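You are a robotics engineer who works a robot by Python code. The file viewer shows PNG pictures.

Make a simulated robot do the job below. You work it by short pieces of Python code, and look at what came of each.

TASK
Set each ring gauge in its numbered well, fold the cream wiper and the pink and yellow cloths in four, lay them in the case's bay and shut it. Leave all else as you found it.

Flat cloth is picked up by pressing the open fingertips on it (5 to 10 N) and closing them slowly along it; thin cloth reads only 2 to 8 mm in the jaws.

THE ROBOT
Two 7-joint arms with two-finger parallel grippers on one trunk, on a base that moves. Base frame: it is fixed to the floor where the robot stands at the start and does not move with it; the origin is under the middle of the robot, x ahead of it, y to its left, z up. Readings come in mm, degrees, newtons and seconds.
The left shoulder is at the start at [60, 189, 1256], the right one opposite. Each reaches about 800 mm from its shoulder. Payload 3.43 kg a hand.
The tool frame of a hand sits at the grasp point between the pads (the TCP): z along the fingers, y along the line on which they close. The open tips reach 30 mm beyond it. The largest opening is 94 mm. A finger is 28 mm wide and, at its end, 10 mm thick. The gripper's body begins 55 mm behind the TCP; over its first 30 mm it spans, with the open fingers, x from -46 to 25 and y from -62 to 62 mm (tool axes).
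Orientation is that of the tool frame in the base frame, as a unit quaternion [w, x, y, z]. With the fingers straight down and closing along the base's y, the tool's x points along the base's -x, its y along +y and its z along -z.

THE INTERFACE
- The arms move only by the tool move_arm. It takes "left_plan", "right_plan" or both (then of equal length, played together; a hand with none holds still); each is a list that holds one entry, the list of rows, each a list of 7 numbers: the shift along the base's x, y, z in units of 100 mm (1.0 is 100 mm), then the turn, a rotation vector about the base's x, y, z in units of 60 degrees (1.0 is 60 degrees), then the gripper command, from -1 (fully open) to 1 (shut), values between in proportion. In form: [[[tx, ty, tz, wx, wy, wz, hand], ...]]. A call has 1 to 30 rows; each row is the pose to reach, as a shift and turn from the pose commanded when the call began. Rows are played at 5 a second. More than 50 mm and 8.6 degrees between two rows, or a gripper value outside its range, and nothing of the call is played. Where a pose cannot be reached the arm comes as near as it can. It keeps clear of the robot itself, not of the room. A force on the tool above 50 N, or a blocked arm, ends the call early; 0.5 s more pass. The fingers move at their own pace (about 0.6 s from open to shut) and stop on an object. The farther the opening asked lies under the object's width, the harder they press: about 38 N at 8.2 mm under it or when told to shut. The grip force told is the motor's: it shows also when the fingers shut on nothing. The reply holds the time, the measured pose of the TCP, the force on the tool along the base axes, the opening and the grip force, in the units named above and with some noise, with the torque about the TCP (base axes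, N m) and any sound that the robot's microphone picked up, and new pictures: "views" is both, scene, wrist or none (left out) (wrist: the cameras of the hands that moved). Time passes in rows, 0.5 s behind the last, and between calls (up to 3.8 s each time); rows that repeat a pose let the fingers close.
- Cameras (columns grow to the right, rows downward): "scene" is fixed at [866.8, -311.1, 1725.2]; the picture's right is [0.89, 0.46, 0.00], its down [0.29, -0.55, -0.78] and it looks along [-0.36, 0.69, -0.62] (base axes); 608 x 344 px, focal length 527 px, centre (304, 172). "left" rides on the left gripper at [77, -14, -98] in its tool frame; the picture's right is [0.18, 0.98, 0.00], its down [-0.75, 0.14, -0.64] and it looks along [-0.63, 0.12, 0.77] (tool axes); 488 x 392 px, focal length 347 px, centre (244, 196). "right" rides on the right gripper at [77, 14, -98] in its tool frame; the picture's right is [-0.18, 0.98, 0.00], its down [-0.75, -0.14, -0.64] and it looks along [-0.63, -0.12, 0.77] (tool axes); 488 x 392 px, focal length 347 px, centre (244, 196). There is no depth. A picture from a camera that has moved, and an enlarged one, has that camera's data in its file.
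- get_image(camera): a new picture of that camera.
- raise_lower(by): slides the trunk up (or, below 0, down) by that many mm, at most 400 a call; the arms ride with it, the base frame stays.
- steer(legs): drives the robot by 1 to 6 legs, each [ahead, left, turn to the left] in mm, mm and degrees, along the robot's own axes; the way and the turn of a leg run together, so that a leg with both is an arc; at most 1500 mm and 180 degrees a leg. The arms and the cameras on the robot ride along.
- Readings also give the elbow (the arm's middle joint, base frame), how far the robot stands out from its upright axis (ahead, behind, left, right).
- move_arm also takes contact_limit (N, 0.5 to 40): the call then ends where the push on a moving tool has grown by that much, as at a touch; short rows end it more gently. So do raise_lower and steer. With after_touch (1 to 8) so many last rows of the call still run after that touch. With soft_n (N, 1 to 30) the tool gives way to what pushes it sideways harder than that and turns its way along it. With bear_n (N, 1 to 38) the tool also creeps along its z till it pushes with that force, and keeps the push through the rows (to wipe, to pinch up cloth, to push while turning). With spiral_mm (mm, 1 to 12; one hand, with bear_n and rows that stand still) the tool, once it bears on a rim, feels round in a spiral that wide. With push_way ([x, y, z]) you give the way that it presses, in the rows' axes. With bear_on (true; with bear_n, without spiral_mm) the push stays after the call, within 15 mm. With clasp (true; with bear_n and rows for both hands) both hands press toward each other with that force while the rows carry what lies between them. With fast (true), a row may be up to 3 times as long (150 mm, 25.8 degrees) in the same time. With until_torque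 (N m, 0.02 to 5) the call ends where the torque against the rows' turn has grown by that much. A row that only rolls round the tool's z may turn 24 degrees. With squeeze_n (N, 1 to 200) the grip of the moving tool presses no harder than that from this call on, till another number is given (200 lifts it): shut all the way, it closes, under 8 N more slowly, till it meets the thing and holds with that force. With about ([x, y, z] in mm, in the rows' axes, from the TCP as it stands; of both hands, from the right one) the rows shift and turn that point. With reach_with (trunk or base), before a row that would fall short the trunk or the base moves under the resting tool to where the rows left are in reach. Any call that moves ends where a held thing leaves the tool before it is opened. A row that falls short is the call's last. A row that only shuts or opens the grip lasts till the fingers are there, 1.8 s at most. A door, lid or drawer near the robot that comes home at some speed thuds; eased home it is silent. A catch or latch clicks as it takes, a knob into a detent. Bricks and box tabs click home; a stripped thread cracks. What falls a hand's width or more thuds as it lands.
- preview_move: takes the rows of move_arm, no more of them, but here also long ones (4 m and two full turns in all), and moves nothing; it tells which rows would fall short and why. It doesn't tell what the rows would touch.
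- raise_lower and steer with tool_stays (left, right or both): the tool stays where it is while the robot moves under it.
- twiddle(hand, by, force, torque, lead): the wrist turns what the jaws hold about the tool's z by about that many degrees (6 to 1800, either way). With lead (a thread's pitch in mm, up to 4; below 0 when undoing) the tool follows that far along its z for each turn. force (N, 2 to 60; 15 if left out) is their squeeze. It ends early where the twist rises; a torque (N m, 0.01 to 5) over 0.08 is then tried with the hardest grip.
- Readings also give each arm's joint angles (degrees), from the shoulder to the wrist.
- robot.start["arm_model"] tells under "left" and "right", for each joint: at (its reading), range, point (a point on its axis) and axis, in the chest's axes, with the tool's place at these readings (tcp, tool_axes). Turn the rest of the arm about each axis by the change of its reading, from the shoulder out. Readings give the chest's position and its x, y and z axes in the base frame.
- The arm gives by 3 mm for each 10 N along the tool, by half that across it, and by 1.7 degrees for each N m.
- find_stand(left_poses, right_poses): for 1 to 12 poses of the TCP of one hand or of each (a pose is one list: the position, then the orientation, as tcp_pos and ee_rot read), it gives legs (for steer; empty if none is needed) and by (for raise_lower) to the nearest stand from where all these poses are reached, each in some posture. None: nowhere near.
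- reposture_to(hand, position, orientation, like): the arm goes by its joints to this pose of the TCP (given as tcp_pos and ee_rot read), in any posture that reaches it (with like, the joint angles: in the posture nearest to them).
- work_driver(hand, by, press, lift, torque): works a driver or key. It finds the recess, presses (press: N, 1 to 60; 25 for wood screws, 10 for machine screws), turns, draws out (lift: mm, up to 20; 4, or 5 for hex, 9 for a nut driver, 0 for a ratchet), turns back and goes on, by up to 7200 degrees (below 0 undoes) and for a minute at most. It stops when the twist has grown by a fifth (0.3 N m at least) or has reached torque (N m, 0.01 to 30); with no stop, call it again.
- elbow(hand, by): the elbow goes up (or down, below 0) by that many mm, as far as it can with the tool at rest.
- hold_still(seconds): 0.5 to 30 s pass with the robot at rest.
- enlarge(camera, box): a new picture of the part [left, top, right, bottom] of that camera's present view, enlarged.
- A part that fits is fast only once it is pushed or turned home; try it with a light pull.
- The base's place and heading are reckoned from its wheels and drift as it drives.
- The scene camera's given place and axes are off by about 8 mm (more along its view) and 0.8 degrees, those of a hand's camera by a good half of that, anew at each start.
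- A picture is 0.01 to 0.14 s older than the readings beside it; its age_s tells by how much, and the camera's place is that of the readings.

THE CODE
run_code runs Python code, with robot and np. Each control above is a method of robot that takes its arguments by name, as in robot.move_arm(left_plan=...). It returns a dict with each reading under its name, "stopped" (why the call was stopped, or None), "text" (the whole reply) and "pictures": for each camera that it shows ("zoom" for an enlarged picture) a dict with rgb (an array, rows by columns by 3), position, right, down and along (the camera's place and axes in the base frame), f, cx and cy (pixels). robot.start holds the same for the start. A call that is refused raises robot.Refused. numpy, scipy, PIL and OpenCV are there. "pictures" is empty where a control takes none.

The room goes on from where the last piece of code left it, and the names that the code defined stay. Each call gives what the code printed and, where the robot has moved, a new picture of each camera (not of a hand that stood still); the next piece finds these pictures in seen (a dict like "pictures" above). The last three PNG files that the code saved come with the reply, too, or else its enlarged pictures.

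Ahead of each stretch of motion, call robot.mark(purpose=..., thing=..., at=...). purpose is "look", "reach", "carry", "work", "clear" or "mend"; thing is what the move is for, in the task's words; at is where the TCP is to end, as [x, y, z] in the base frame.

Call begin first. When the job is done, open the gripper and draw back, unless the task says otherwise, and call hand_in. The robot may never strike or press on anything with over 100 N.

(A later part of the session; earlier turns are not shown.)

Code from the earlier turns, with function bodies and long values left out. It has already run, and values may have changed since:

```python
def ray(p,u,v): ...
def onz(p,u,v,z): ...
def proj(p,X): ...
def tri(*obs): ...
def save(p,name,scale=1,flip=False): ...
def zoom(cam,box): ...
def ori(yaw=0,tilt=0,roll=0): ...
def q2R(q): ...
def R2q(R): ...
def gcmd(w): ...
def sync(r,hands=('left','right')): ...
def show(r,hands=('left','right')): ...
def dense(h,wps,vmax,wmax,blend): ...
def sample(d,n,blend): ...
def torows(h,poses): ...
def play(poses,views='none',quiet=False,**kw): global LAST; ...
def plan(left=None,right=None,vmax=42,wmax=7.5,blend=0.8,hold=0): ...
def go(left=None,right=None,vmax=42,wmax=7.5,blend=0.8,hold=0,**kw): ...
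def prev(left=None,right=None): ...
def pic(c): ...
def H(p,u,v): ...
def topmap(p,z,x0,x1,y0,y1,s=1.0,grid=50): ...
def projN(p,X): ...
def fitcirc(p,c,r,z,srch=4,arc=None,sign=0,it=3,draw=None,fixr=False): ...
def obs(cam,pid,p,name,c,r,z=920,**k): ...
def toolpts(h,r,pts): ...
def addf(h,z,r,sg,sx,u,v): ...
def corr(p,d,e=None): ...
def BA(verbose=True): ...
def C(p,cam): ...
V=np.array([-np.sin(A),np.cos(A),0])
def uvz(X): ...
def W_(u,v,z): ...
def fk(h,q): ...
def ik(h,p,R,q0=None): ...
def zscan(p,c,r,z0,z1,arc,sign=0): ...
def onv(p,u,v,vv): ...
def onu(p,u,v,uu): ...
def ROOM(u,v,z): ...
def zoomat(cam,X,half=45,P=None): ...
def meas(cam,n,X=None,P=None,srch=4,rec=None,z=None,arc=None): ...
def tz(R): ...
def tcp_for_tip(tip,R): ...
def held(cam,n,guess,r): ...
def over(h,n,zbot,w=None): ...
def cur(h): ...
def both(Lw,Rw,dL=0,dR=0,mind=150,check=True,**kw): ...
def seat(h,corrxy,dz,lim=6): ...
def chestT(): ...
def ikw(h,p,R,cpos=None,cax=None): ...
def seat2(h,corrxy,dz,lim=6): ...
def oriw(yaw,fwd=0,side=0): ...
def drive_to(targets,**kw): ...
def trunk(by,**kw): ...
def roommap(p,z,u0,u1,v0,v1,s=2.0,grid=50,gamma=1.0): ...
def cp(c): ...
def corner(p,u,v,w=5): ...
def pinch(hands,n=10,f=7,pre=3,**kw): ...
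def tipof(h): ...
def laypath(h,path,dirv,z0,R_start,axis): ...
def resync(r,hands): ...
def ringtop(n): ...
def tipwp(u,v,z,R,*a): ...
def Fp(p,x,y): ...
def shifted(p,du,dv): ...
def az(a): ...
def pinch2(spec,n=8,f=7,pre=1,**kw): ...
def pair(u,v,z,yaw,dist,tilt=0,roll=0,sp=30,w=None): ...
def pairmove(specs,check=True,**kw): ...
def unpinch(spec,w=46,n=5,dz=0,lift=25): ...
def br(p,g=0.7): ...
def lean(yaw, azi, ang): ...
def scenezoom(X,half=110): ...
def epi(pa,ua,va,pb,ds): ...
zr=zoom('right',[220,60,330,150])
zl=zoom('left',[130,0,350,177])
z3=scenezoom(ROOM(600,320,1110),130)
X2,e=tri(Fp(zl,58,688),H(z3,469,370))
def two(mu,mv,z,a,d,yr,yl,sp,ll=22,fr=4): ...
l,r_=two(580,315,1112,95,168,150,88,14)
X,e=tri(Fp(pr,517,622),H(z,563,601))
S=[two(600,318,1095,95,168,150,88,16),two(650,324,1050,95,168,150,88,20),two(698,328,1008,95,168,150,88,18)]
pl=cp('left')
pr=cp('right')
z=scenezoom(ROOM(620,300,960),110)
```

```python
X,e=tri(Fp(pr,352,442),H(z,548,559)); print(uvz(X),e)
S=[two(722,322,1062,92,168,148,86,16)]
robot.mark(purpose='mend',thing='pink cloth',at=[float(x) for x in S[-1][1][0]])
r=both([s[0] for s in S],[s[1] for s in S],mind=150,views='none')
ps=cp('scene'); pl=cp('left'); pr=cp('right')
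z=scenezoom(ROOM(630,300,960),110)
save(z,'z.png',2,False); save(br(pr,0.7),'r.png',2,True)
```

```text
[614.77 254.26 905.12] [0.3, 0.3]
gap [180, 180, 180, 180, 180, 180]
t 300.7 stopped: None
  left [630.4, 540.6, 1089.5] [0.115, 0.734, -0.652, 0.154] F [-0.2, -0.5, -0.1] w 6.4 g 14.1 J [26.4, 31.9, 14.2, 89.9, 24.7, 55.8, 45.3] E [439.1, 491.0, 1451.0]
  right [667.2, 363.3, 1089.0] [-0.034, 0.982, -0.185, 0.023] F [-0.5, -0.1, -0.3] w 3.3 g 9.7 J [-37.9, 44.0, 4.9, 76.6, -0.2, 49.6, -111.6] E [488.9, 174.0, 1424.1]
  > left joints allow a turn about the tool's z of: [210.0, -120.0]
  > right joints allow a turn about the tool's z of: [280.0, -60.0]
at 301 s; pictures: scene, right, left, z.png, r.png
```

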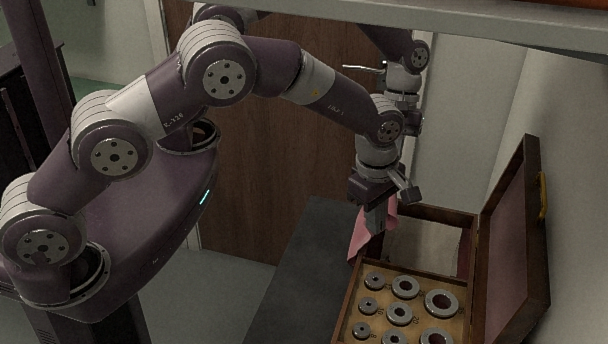

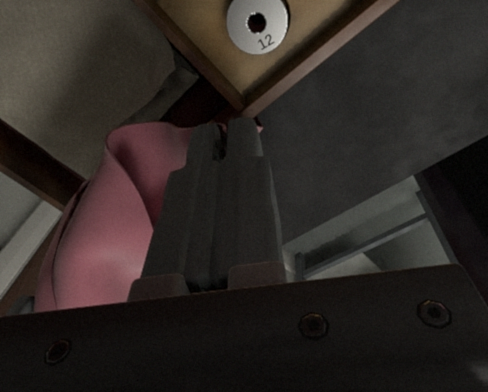

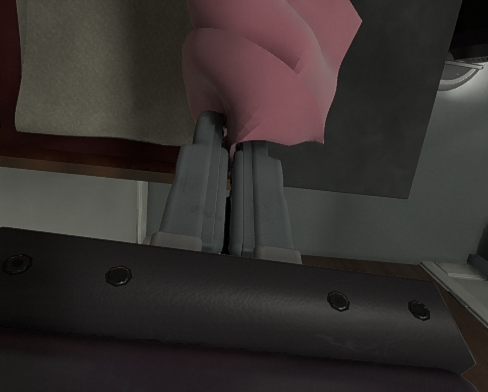

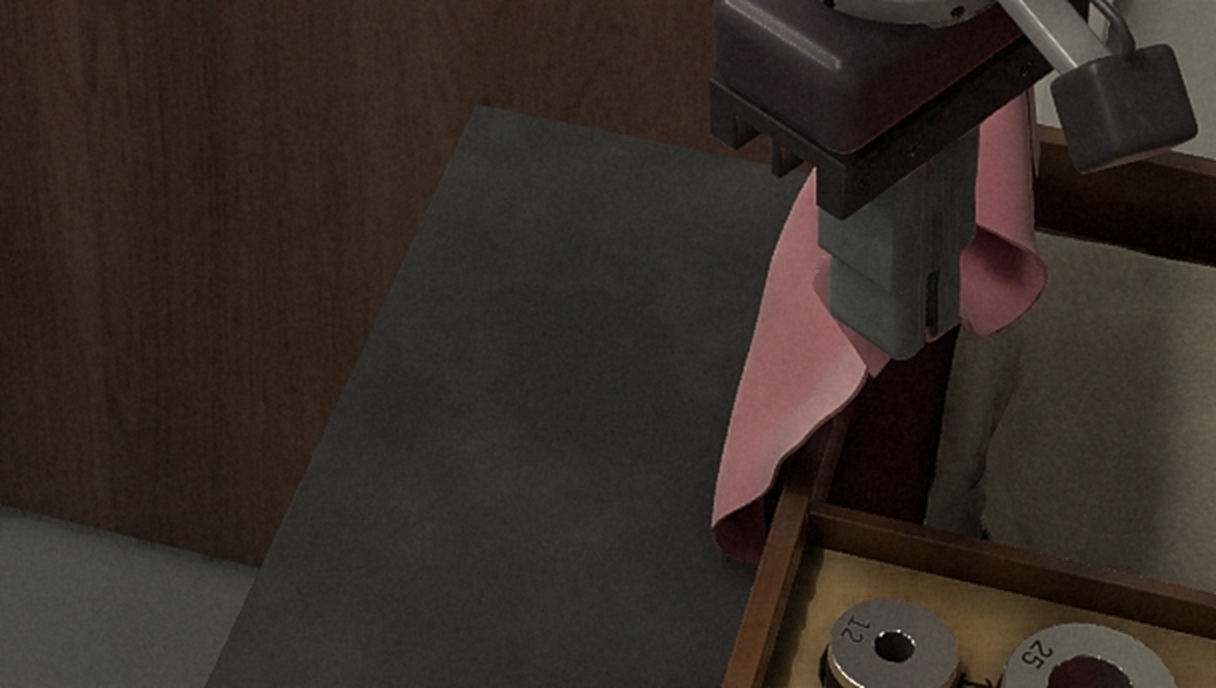

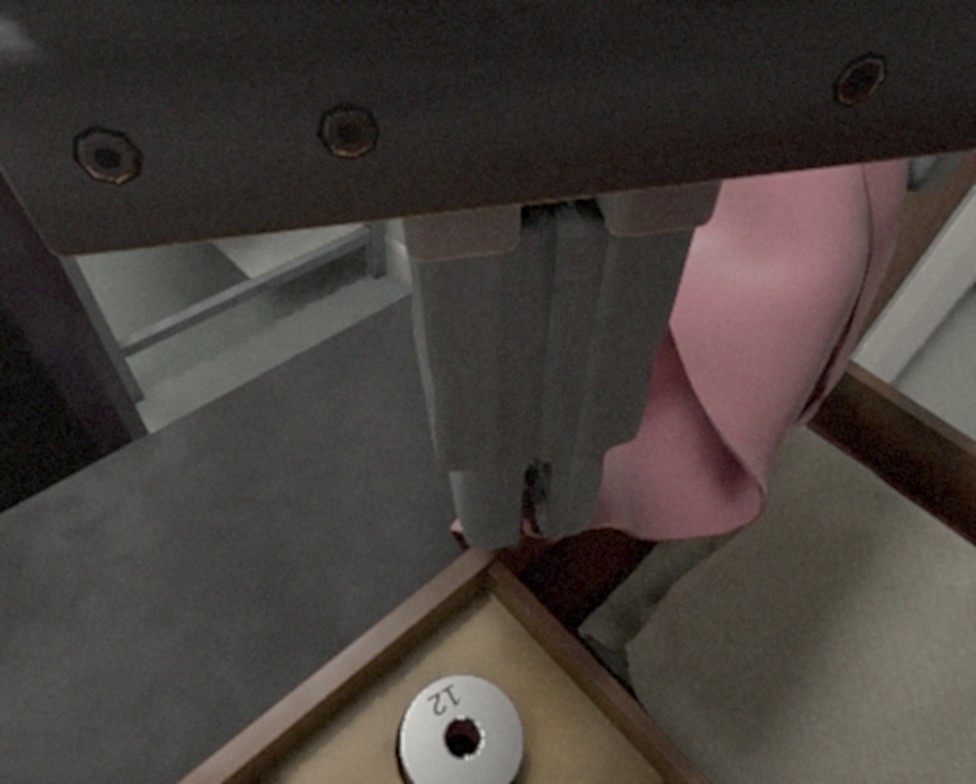

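```python
S=[two(690,325,1118,92,168,148,86,26),two(560,335,1118,90,168,146,84,32),two(508,340,1090,86,166,142,80,24),two(512,340,1045,82,164,138,76,18)]
robot.mark(purpose='mend',thing='pink cloth',at=[float(x) for x in S[-1][1][0]])
r=both([s[0] for s in S],[s[1] for s in S],mind=150,views='none')
ps=cp('scene'); pl=cp('left'); pr=cp('right')
z=scenezoom(ROOM(530,300,940),130)
save(z,'z.png',2,False); save(br(pr,0.7),'r.png',2,True)
```

```text
gap [180, 180, 180, 181, 181, 181, 181, 181, 180, 179, 178, 177, 177, 177]
Traceback (most recent call last):
  File "code111", line 4, in <module>
    r=both([s[0] for s in S],[s[1] for s in S],mind=150,views='none')
  File "code29", line 10, in both
    if 'every row is in reach' not in t: raise Exception(t)
                                         ^^^^^^^^^^^^^^^^^^
Exception: left hand would fall short: row 2, 3, 4, 5 (row 2: joint 6 at its end (1 is at the shoulder); short by 21.0 mm and 0.0 degrees; another posture of the arm reaches the last pose; with reach_with the robot looks for a place from which the rows are in reach)
at 301 s; pictures: scene
```

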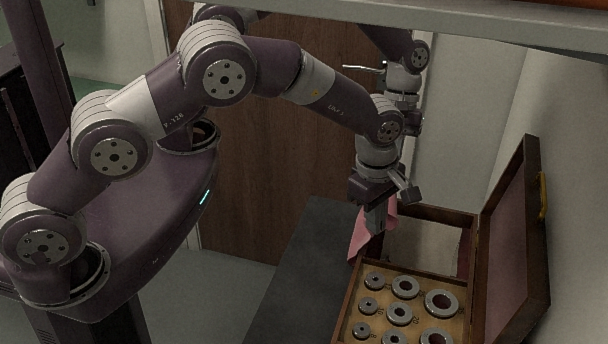

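```python
def two(mu,mv,z,a,d,yr,yl,sp,ll=20,fr=4,la=0):
    e=az(a); m=ROOM(mu,mv,z)
    RR=oriw(yr,fr,3); RL=lean(yl,a+180+la,ll)
    return (tcp_for_tip(m+e*d/2,RL),RL,None,sp),(tcp_for_tip(m-e*d/2,RR),RR,None,sp)
S=[two(685,322,1108,92,168,148,86,24,la=28),two(560,335,1110,90,168,146,84,32,la=10),two(508,340,1088,86,166,142,80,24),two(512,340,1045,82,164,138,76,18)]
robot.mark(purpose='mend',thing='pink cloth',at=[float(x) for x in S[-1][1][0]])
r=both([s[0] for s in S],[s[1] for s in S],mind=150,views='none')
ps=cp('scene'); pl=cp('left'); pr=cp('right')
z=scenezoom(ROOM(530,300,940),130)
save(z,'z.png',2,False); save(br(pr,0.7),'r.png',2,True)
```

```text
gap [180, 179, 178, 177, 178, 178, 178, 178, 178, 177, 176, 176, 176]
t 304.1 stopped: None
  left [436.2, 519.7, 1073.4] [-0.116, -0.674, 0.717, -0.133] F [0.0, -0.6, 0.2] w 6.4 g 13.6 J [43.2, 11.7, 21.7, 123.5, 20.0, 40.6, 17.1] E [349.1, 480.0, 1502.0]
  right [441.7, 342.6, 1072.2] [-0.036, 0.961, -0.272, 0.023] F [0.3, -0.3, 0.0] w 3.3 g 9.7 J [-62.8, 18.1, 22.3, 105.8, -4.9, 29.6, -72.4] E [372.0, 159.0, 1481.8]
  > left joints allow a turn about the tool's z of: [190.0, -150.0]
  > right joints allow a turn about the tool's z of: [240.0, -100.0]
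at 304 s; pictures: scene, right, left, z.png, r.png
```

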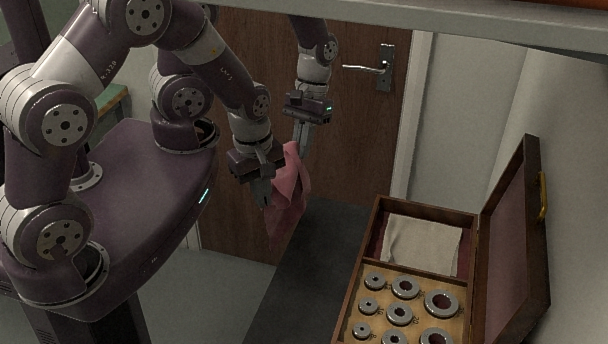

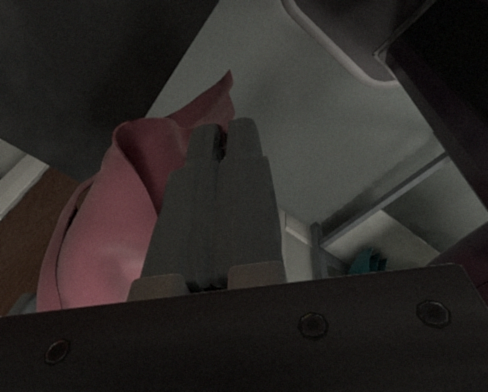

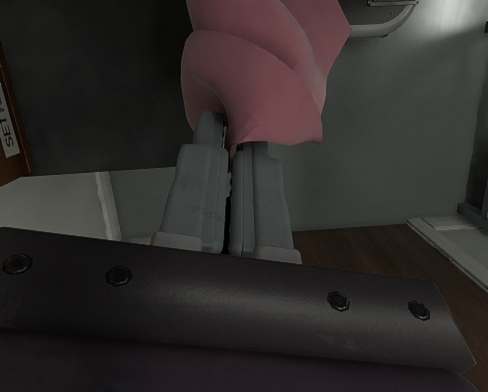

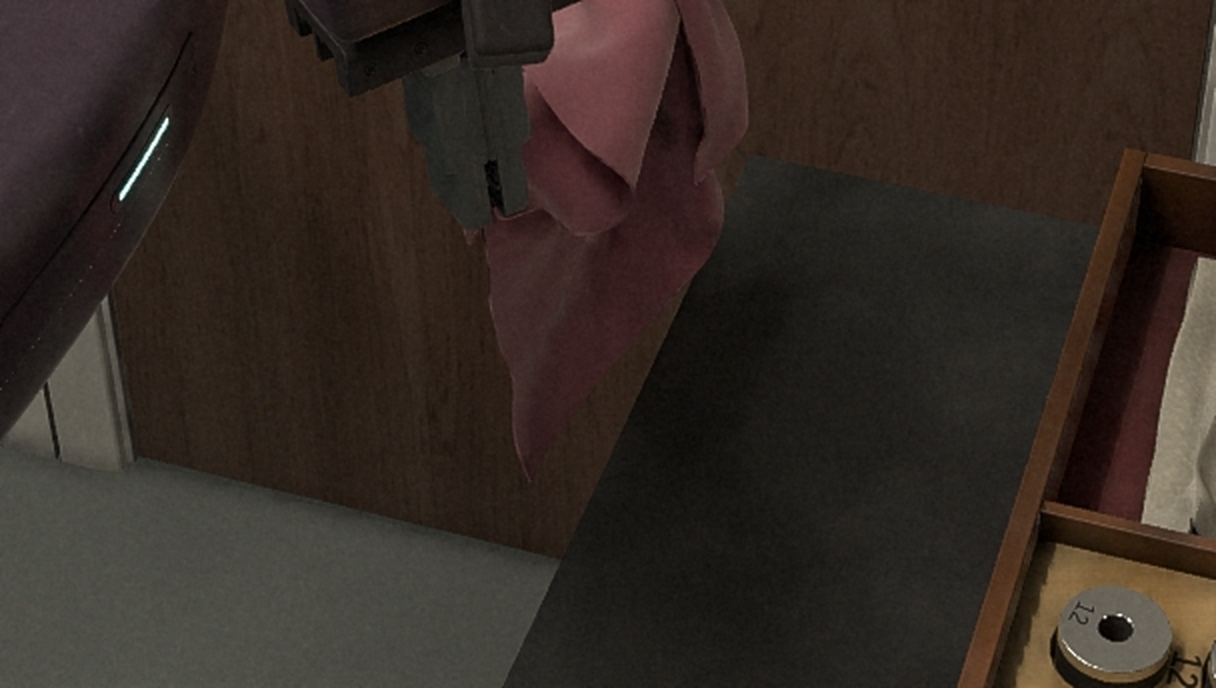

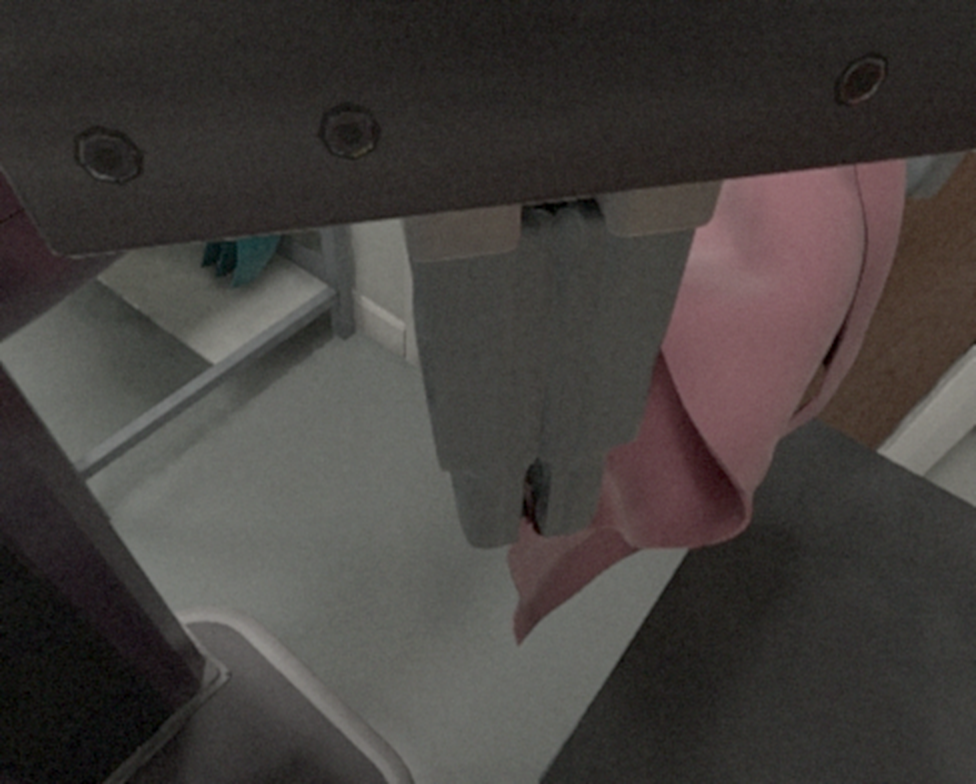

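```python
S=[two(540,338,1022,82,164,136,76,18),two(610,320,1005,76,162,128,70,24,la=10),two(690,245,998,58,158,108,52,24,la=35,ll=16)]
robot.mark(purpose='work',thing='pink cloth',at=[float(x) for x in S[-1][1][0]])
r=both([s[0] for s in S],[s[1] for s in S],mind=150,views='none')
ps=cp('scene'); pl=cp('left'); pr=cp('right')
z=scenezoom(ROOM(620,280,940),120)
save(z,'z.png',2,False); save(br(pr,0.7),'r.png',1.5,True); save(br(pl,0.8),'l.png',1.5,True)
```

```text
gap [176, 176, 176, 175, 175, 180, 186, 189, 190, 183, 174, 168, 167]
t 307.4 stopped: None
  left [660.3, 448.1, 1027.4] [-0.046, -0.514, 0.846, -0.134] F [-0.4, -0.4, 0.1] w 6.4 g 13.8 J [11.0, 34.4, 18.1, 94.5, 26.8, 38.2, 20.7] E [480.0, 442.9, 1433.1]
  right [602.6, 290.1, 1025.7] [-0.039, 0.858, -0.512, 0.008] F [-0.1, -0.3, -0.2] w 3.3 g 9.4 J [-37.5, 29.2, 22.8, 96.1, 0.3, 27.3, -72.1] E [470.9, 151.0, 1442.1]
  > left joints allow a turn about the tool's z of: [190.0, -150.0]
  > right joints allow a turn about the tool's z of: [240.0, -100.0]
at 307 s; pictures: scene, right, left, z.png, r.png, l.png
```

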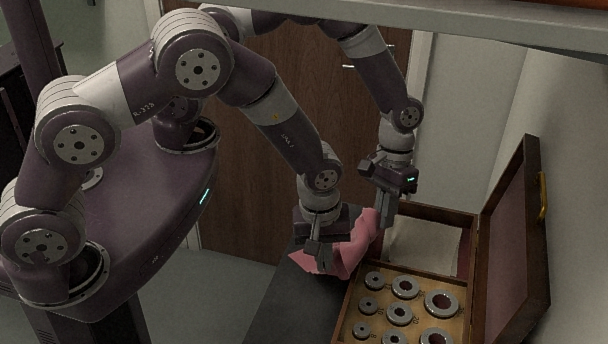

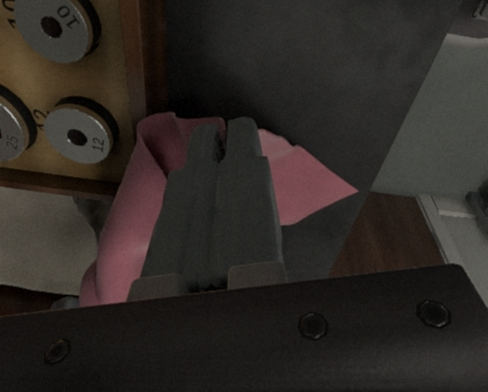

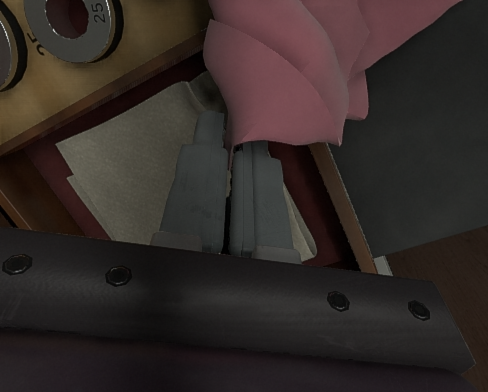

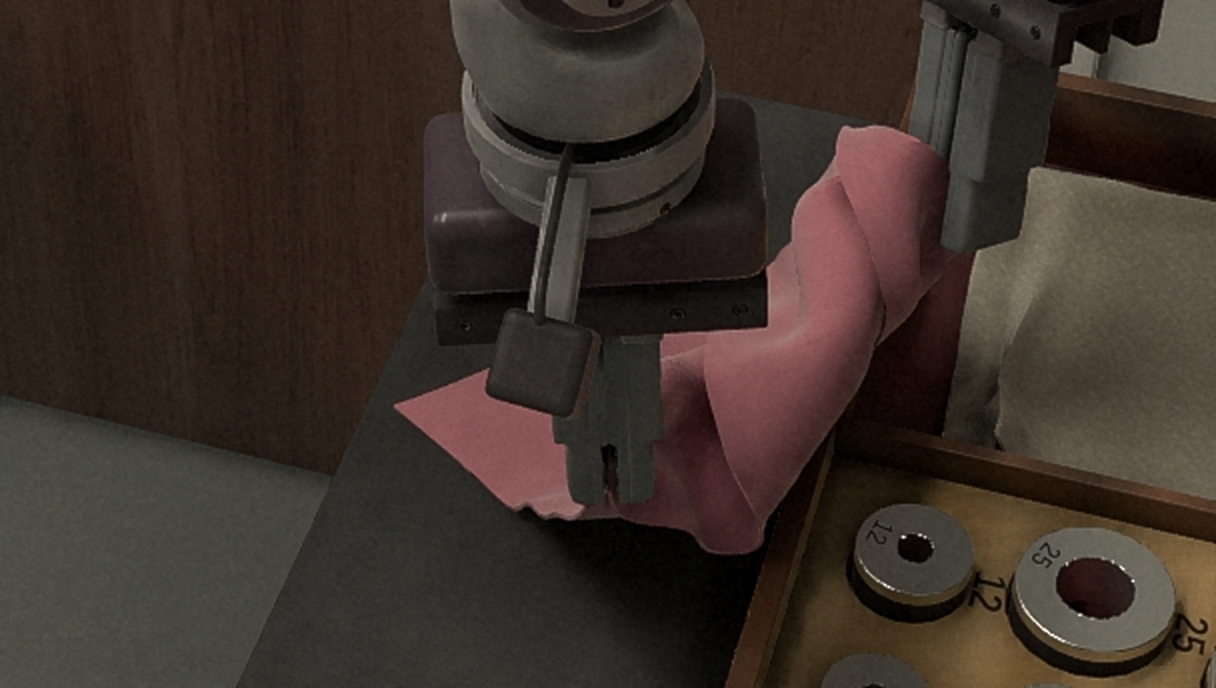

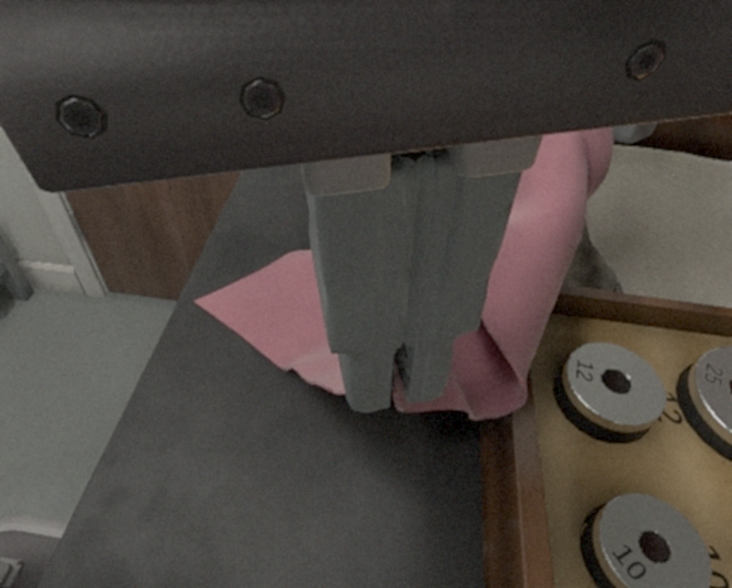

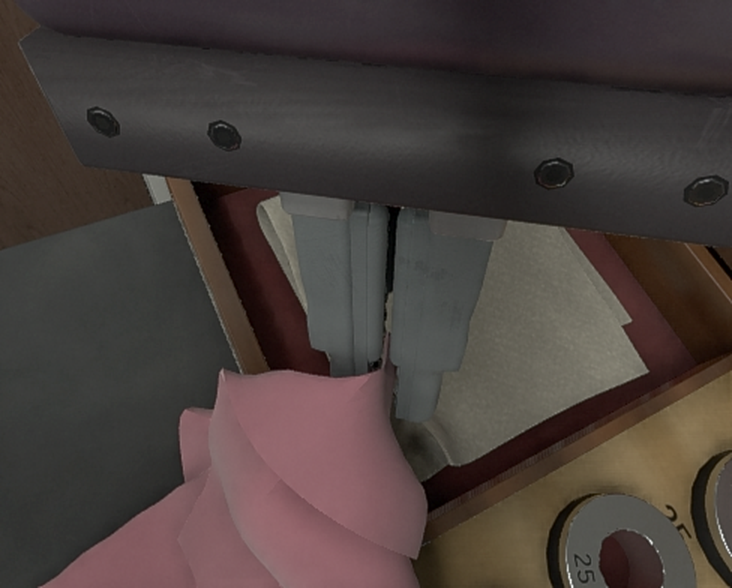

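```python
print(uvz(onz(*Fp(pr,196/1.5*2,301/1.5*2),902)),uvz(onz(*H(z,394,406),902)))
print(uvz(onz(*Fp(pr,287/1.5*2,371/1.5*2),902)),uvz(onz(*H(z,515,510),902)))
print(uvz(onz(*Fp(pr,290/1.5*2,252/1.5*2),902)),uvz(onz(*H(z,488,369),902)))
print(uvz(tipof('left')),uvz(tipof('right')))
save(roommap(pr,902,500,720,180,430,3.0,25),'m.png',1,False)
save(roommap(pl,902,500,720,180,430,3.0,25),'m2.png',1,False)
```

```text
[546.6  263.43 902.  ] [546.49 262.85 902.  ]
[602.98 228.58 902.  ] [601.9  229.87 902.  ]
[586.44 309.22 902.  ] [573.1  290.32 902.  ]
[731.86 312.   998.  ] [648.14 178.   998.  ]
at 307 s; pictures: m.png, m2.png
```

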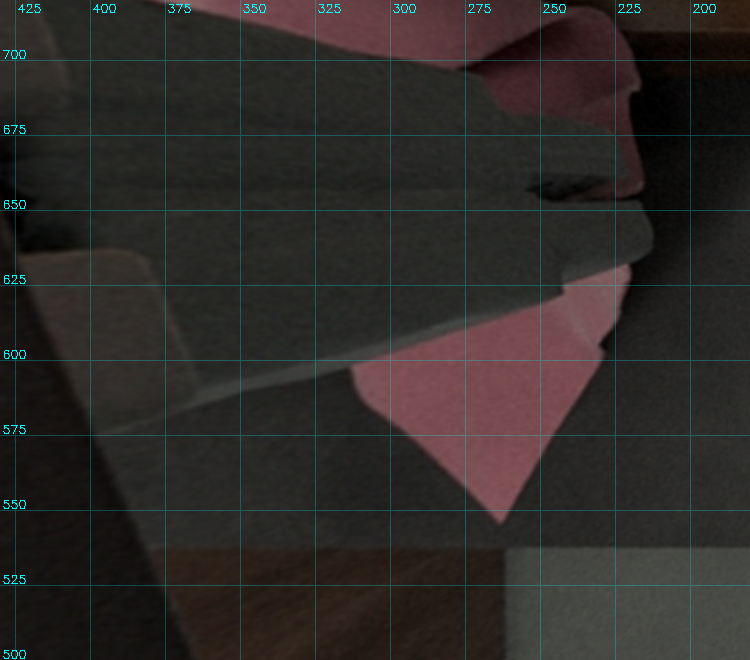

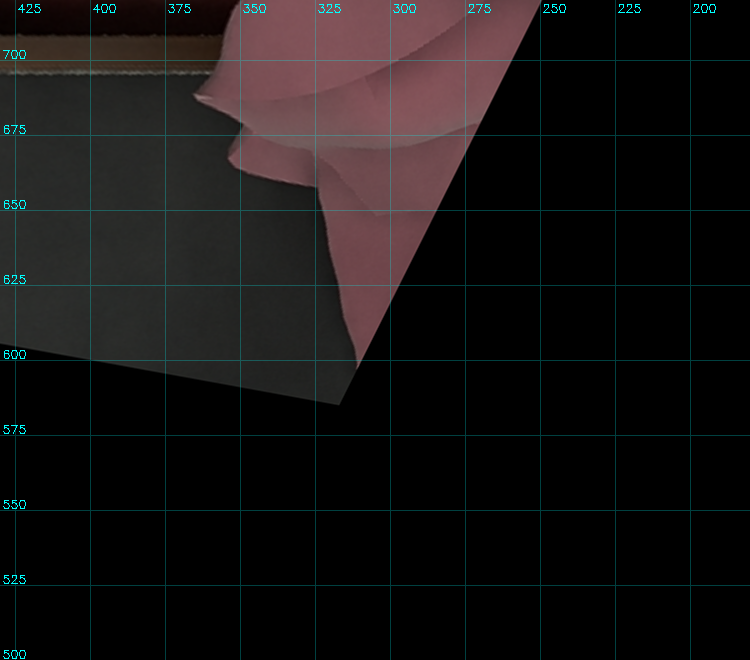

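```python
RL=lean(52,273,16); RR=oriw(120,3,3)
Lw=[tipwp(718,274,980,RL,12)]
Rw=[tipwp(655,128,945,RR,16)]
robot.mark(purpose='work',thing='pink cloth',at=[float(x) for x in Rw[-1][0]])
r=both(Lw,Rw,mind=150,views='none')
p,R,_=cur('left')
robot.mark(purpose='clear',thing='pink cloth',at=[float(x) for x in p-60*tz(R)+20*V])
r=play({'left':[(p,R,20),(p,R,40),(p-12*tz(R)+3*V,R,44),(p-35*tz(R)+10*V,R,44),(p-62*tz(R)+22*V,R,40)]})
ps=cp('scene'); pl=cp('left'); pr=cp('right')
z=scenezoom(ROOM(620,260,940),120)
save(z,'z.png',2,False); save(br(pr,0.7),'r.png',1.5,True); save(br(pl,0.8),'l.png',1.5,True)
```

```text
gap [166, 165, 163, 162, 161, 165, 168]
t 309.1 stopped: None
  left [653.7, 408.5, 1009.3] [-0.047, -0.515, 0.845, -0.135] F [0.0, -0.4, 0.1] w 6.4 g 14.6 J [5.9, 33.5, 21.1, 97.4, 31.4, 32.8, 20.5] E [487.0, 423.0, 1429.3]
  right [619.1, 241.7, 972.3] [-0.037, 0.907, -0.419, 0.006] F [-0.2, 0.2, 0.2] w 3.3 g 9.5 J [-30.3, 32.9, 27.6, 96.9, 4.1, 18.5, -95.1] E [504.0, 142.1, 1413.9]
  > left joints allow a turn about the tool's z of: [200.0, -150.0]
  > right joints allow a turn about the tool's z of: [260.0, -70.0]
t 315.8 stopped: None
  left [646.1, 446.9, 1068.5] [-0.045, -0.515, 0.846, -0.133] F [0.0, -0.5, 0.0] w 41.4 g 0.1 J [11.4, 26.1, 20.2, 96.8, 24.4, 41.7, 23.2] E [452.9, 435.0, 1462.0]
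  > left joints allow a turn about the tool's z of: [190.0, -150.0]
at 316 s; pictures: scene, right, left, z.png, r.png, l.png
```

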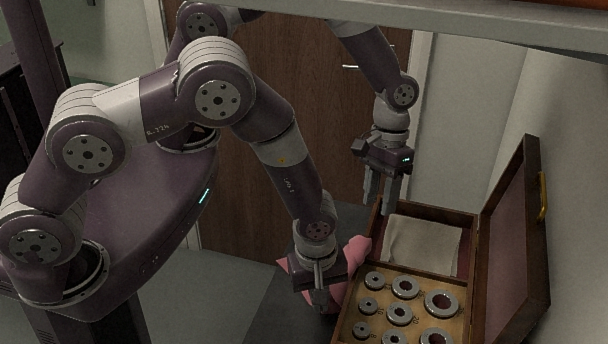

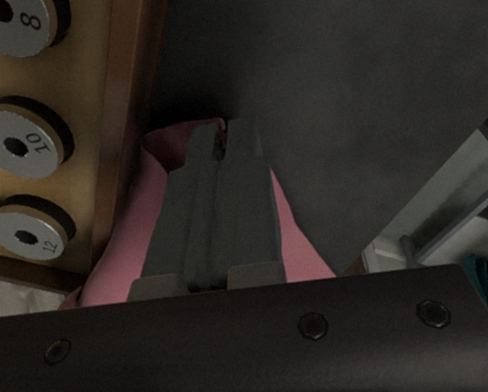

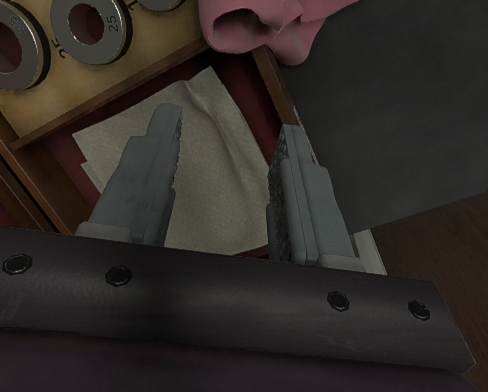

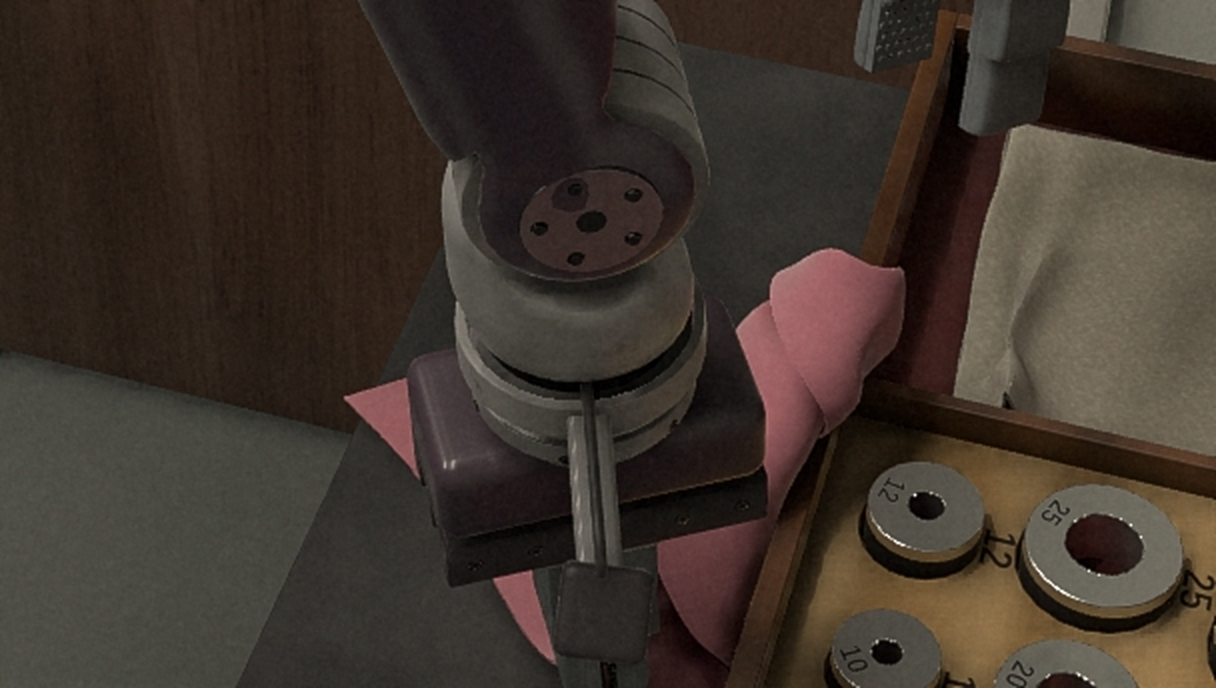

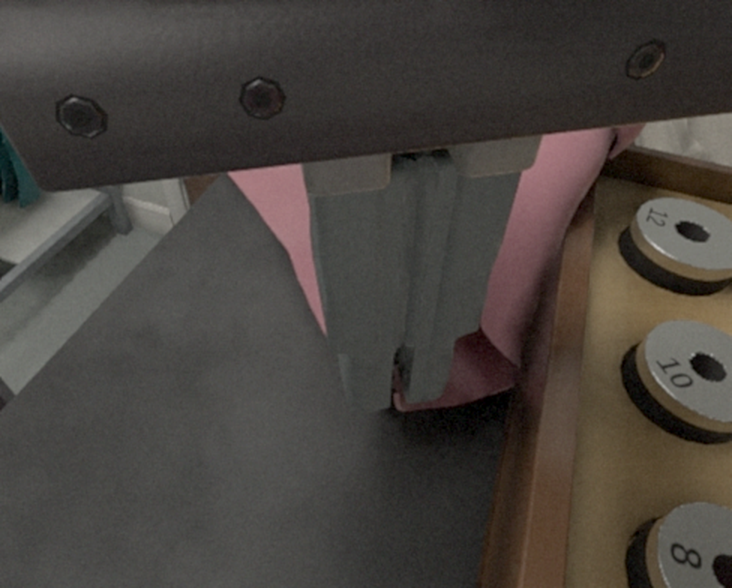

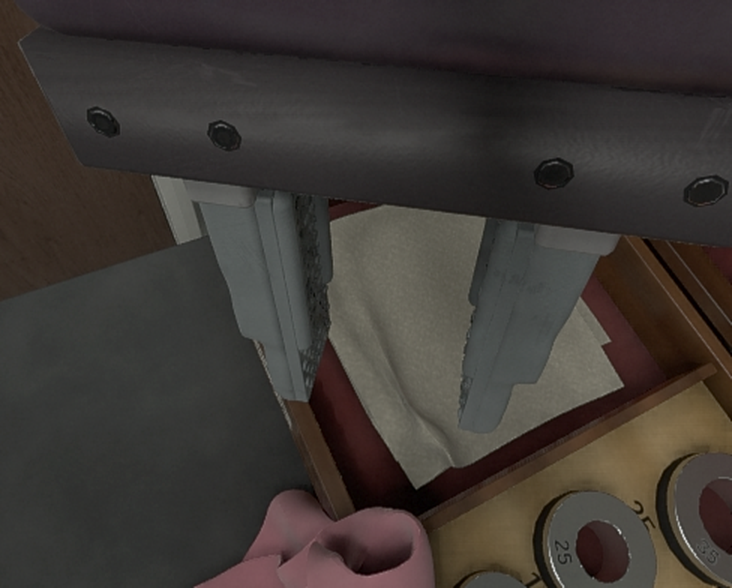

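```python
X=onz(*H(z,344,398),902); print(uvz(X), uvz(onz(*H(z,417,477),902)), uvz(onz(*H(z,407,379),902)))
RL=oriw(-52,0,0)
Lw=[(tcp_for_tip(ROOM(640,320,1030),lean(10,273,8)),lean(10,273,8),36,25),(tcp_for_tip(ROOM(562,290,965),RL),RL,36,25)]
print(prev(Lw,None))
robot.mark(purpose='reach',thing='pink cloth',at=[float(x) for x in Lw[-1][0]])
r=go(left=Lw,wmax=8.3)
ps=cp('scene'); pl=cp('left'); pr=cp('right')
save(br(pl,0.8),'l.png',2,True)
save(roommap(pl,902,500,720,150,380,3.0,25),'m.png',1,False)
```

```text
[528.23 240.48 902.  ] [564.95 213.71 902.  ] [546.79 256.01 902.  ]
every row is in reach
{'stopped': None, 'text': 'every row is in reach', 'every row is in reach': '', 'pictures': {}}
t 319.2 stopped: None
  left [499.6, 387.1, 995.5] [-0.001, 0.354, 0.935, -0.001] F [0.1, -0.1, 0.2] w 35.2 g 0.2 J [-3.3, 9.5, 41.4, 121.3, -0.3, 7.9, -46.8] E [428.1, 378.9, 1465.1]
  > left joints allow a turn about the tool's z of: [290.0, -210.0]
at 319 s; pictures: scene, left, l.png, m.png
```

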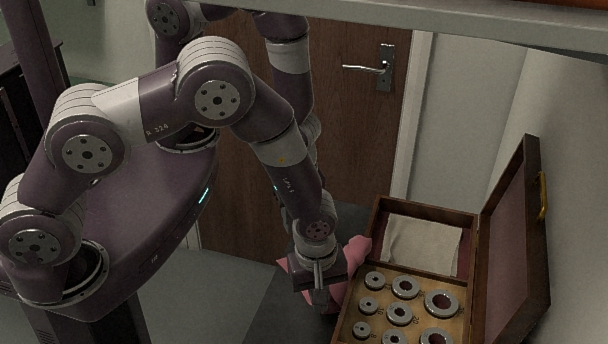

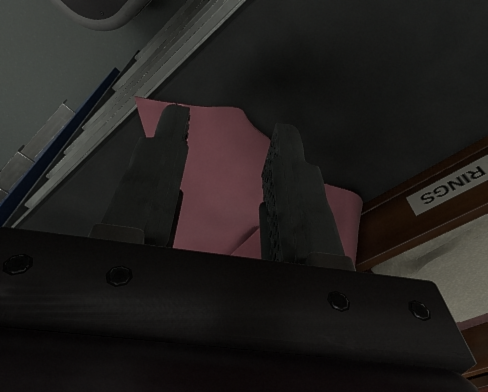

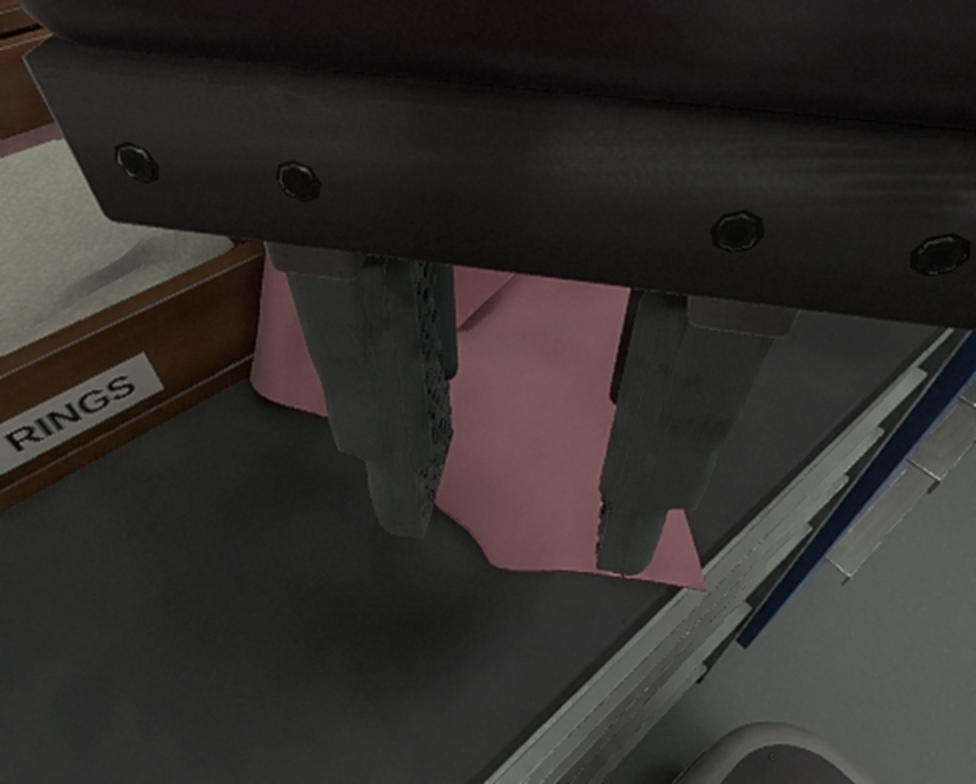

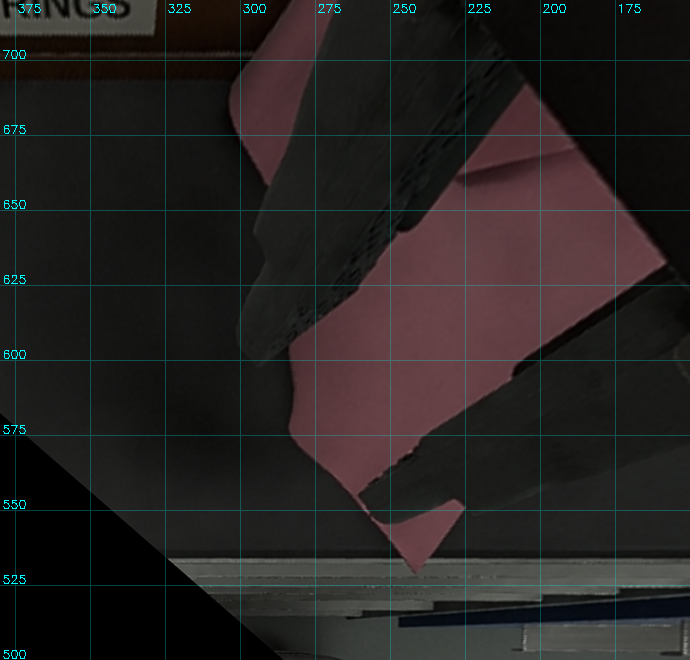

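```python
RL=oriw(-43,0,0)
Lw=[(tcp_for_tip(ROOM(563,258,935),RL),RL,36,25),(tcp_for_tip(ROOM(563,251,911),RL),RL,36,14)]
print(prev(Lw,None))
robot.mark(purpose='reach',thing='pink cloth',at=[float(x) for x in Lw[-1][0]])
r=go(left=Lw)
robot.mark(purpose='work',thing='pink cloth',at=[float(x) for x in ROOM(571,260,934)])
r=pinch2({'left':az(47)*0.7},n=9,f=7,pre=3,squeeze_n=14)
print(uvz(np.array(r['left_tcp_pos'])))
z=zoom('left',[170,85,310,198])
save(br(z,0.6),'z.png',2,True)
```

```text
every row is in reach
{'stopped': None, 'text': 'every row is in reach', 'every row is in reach': '', 'pictures': {}}
t 320.6 stopped: None
  left [507.6, 349.0, 941.5] [-0.004, 0.281, 0.96, 0.0] F [0.2, 0.0, 0.4] w 35.2 g 0.0 J [-12.3, 17.9, 48.9, 111.7, -5.3, 1.9, -24.0] E [466.0, 350.0, 1417.1]
  > left joints allow a turn about the tool's z of: [300.0, -200.0]
t 323.7 stopped: None
  left [514.5, 359.0, 933.0] [0.0, 0.279, 0.96, 0.002] F [0.1, 1.0, 6.3] w 1.5 g 38.3 J [-10.0, 18.3, 51.5, 108.2, -7.4, 1.9, -24.0] E [469.0, 359.1, 1407.9]
  > left joints allow a turn about the tool's z of: [300.0, -200.0]
[571.31 259.23 933.  ]
at 324 s; pictures: scene, left, z.png
```

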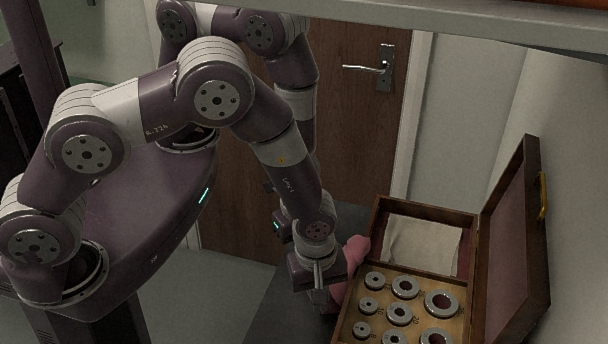

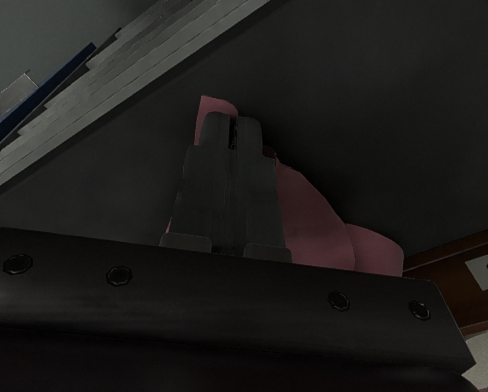

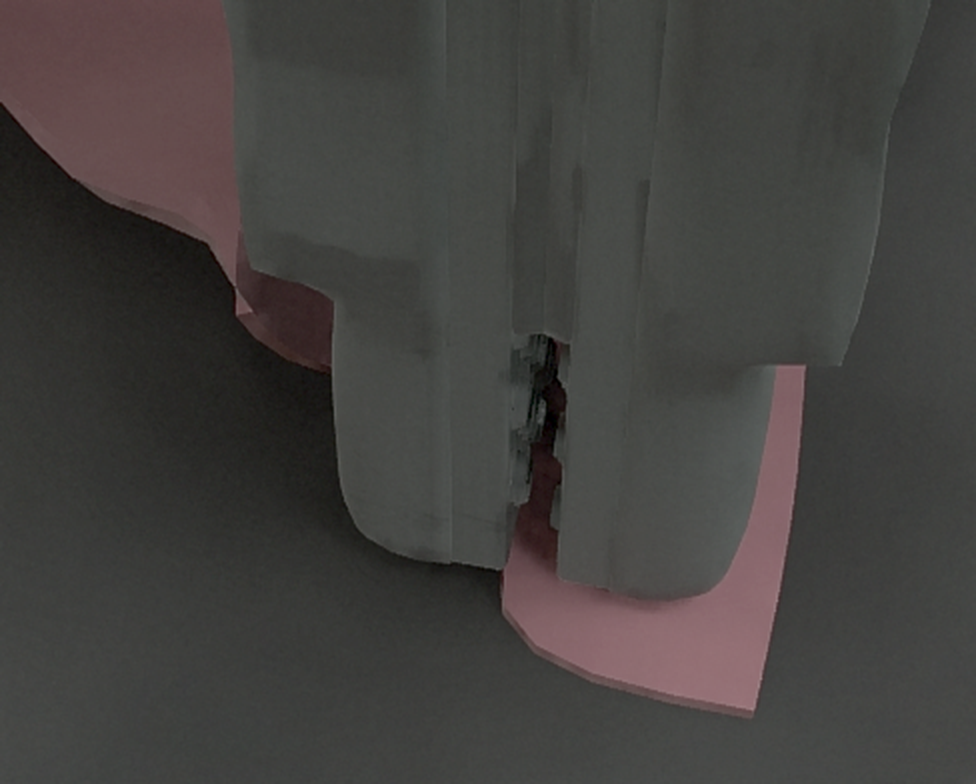

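```python
RL=oriw(-45,0,0)
Lw=[tipwp(573,260,945,RL,12)]
robot.mark(purpose='work',thing='pink cloth',at=[float(x) for x in Lw[-1][0]])
r=go(left=Lw); resync(r,['left'])
z=zoom('left',[150,65,330,210])
save(br(z,0.6),'z.png',2,True)
z=scenezoom(ROOM(600,240,940),90)
save(z,'z2.png',2,False)
pr=cp('right');save(br(pr,0.7),'r.png',1.5,True)
```

```text
t 325.2 stopped: None
  left [515.8, 360.7, 972.7] [-0.001, 0.296, 0.955, 0.0] F [0.1, 0.0, 0.1] w 2.0 g 16.8 J [-9.5, 12.0, 46.9, 113.6, -0.4, 7.5, -33.5] E [445.0, 359.8, 1441.9]
  > left joints allow a turn about the tool's z of: [140.0, -200.0]
at 325 s; pictures: scene, left, z.png, z2.png, r.png
```

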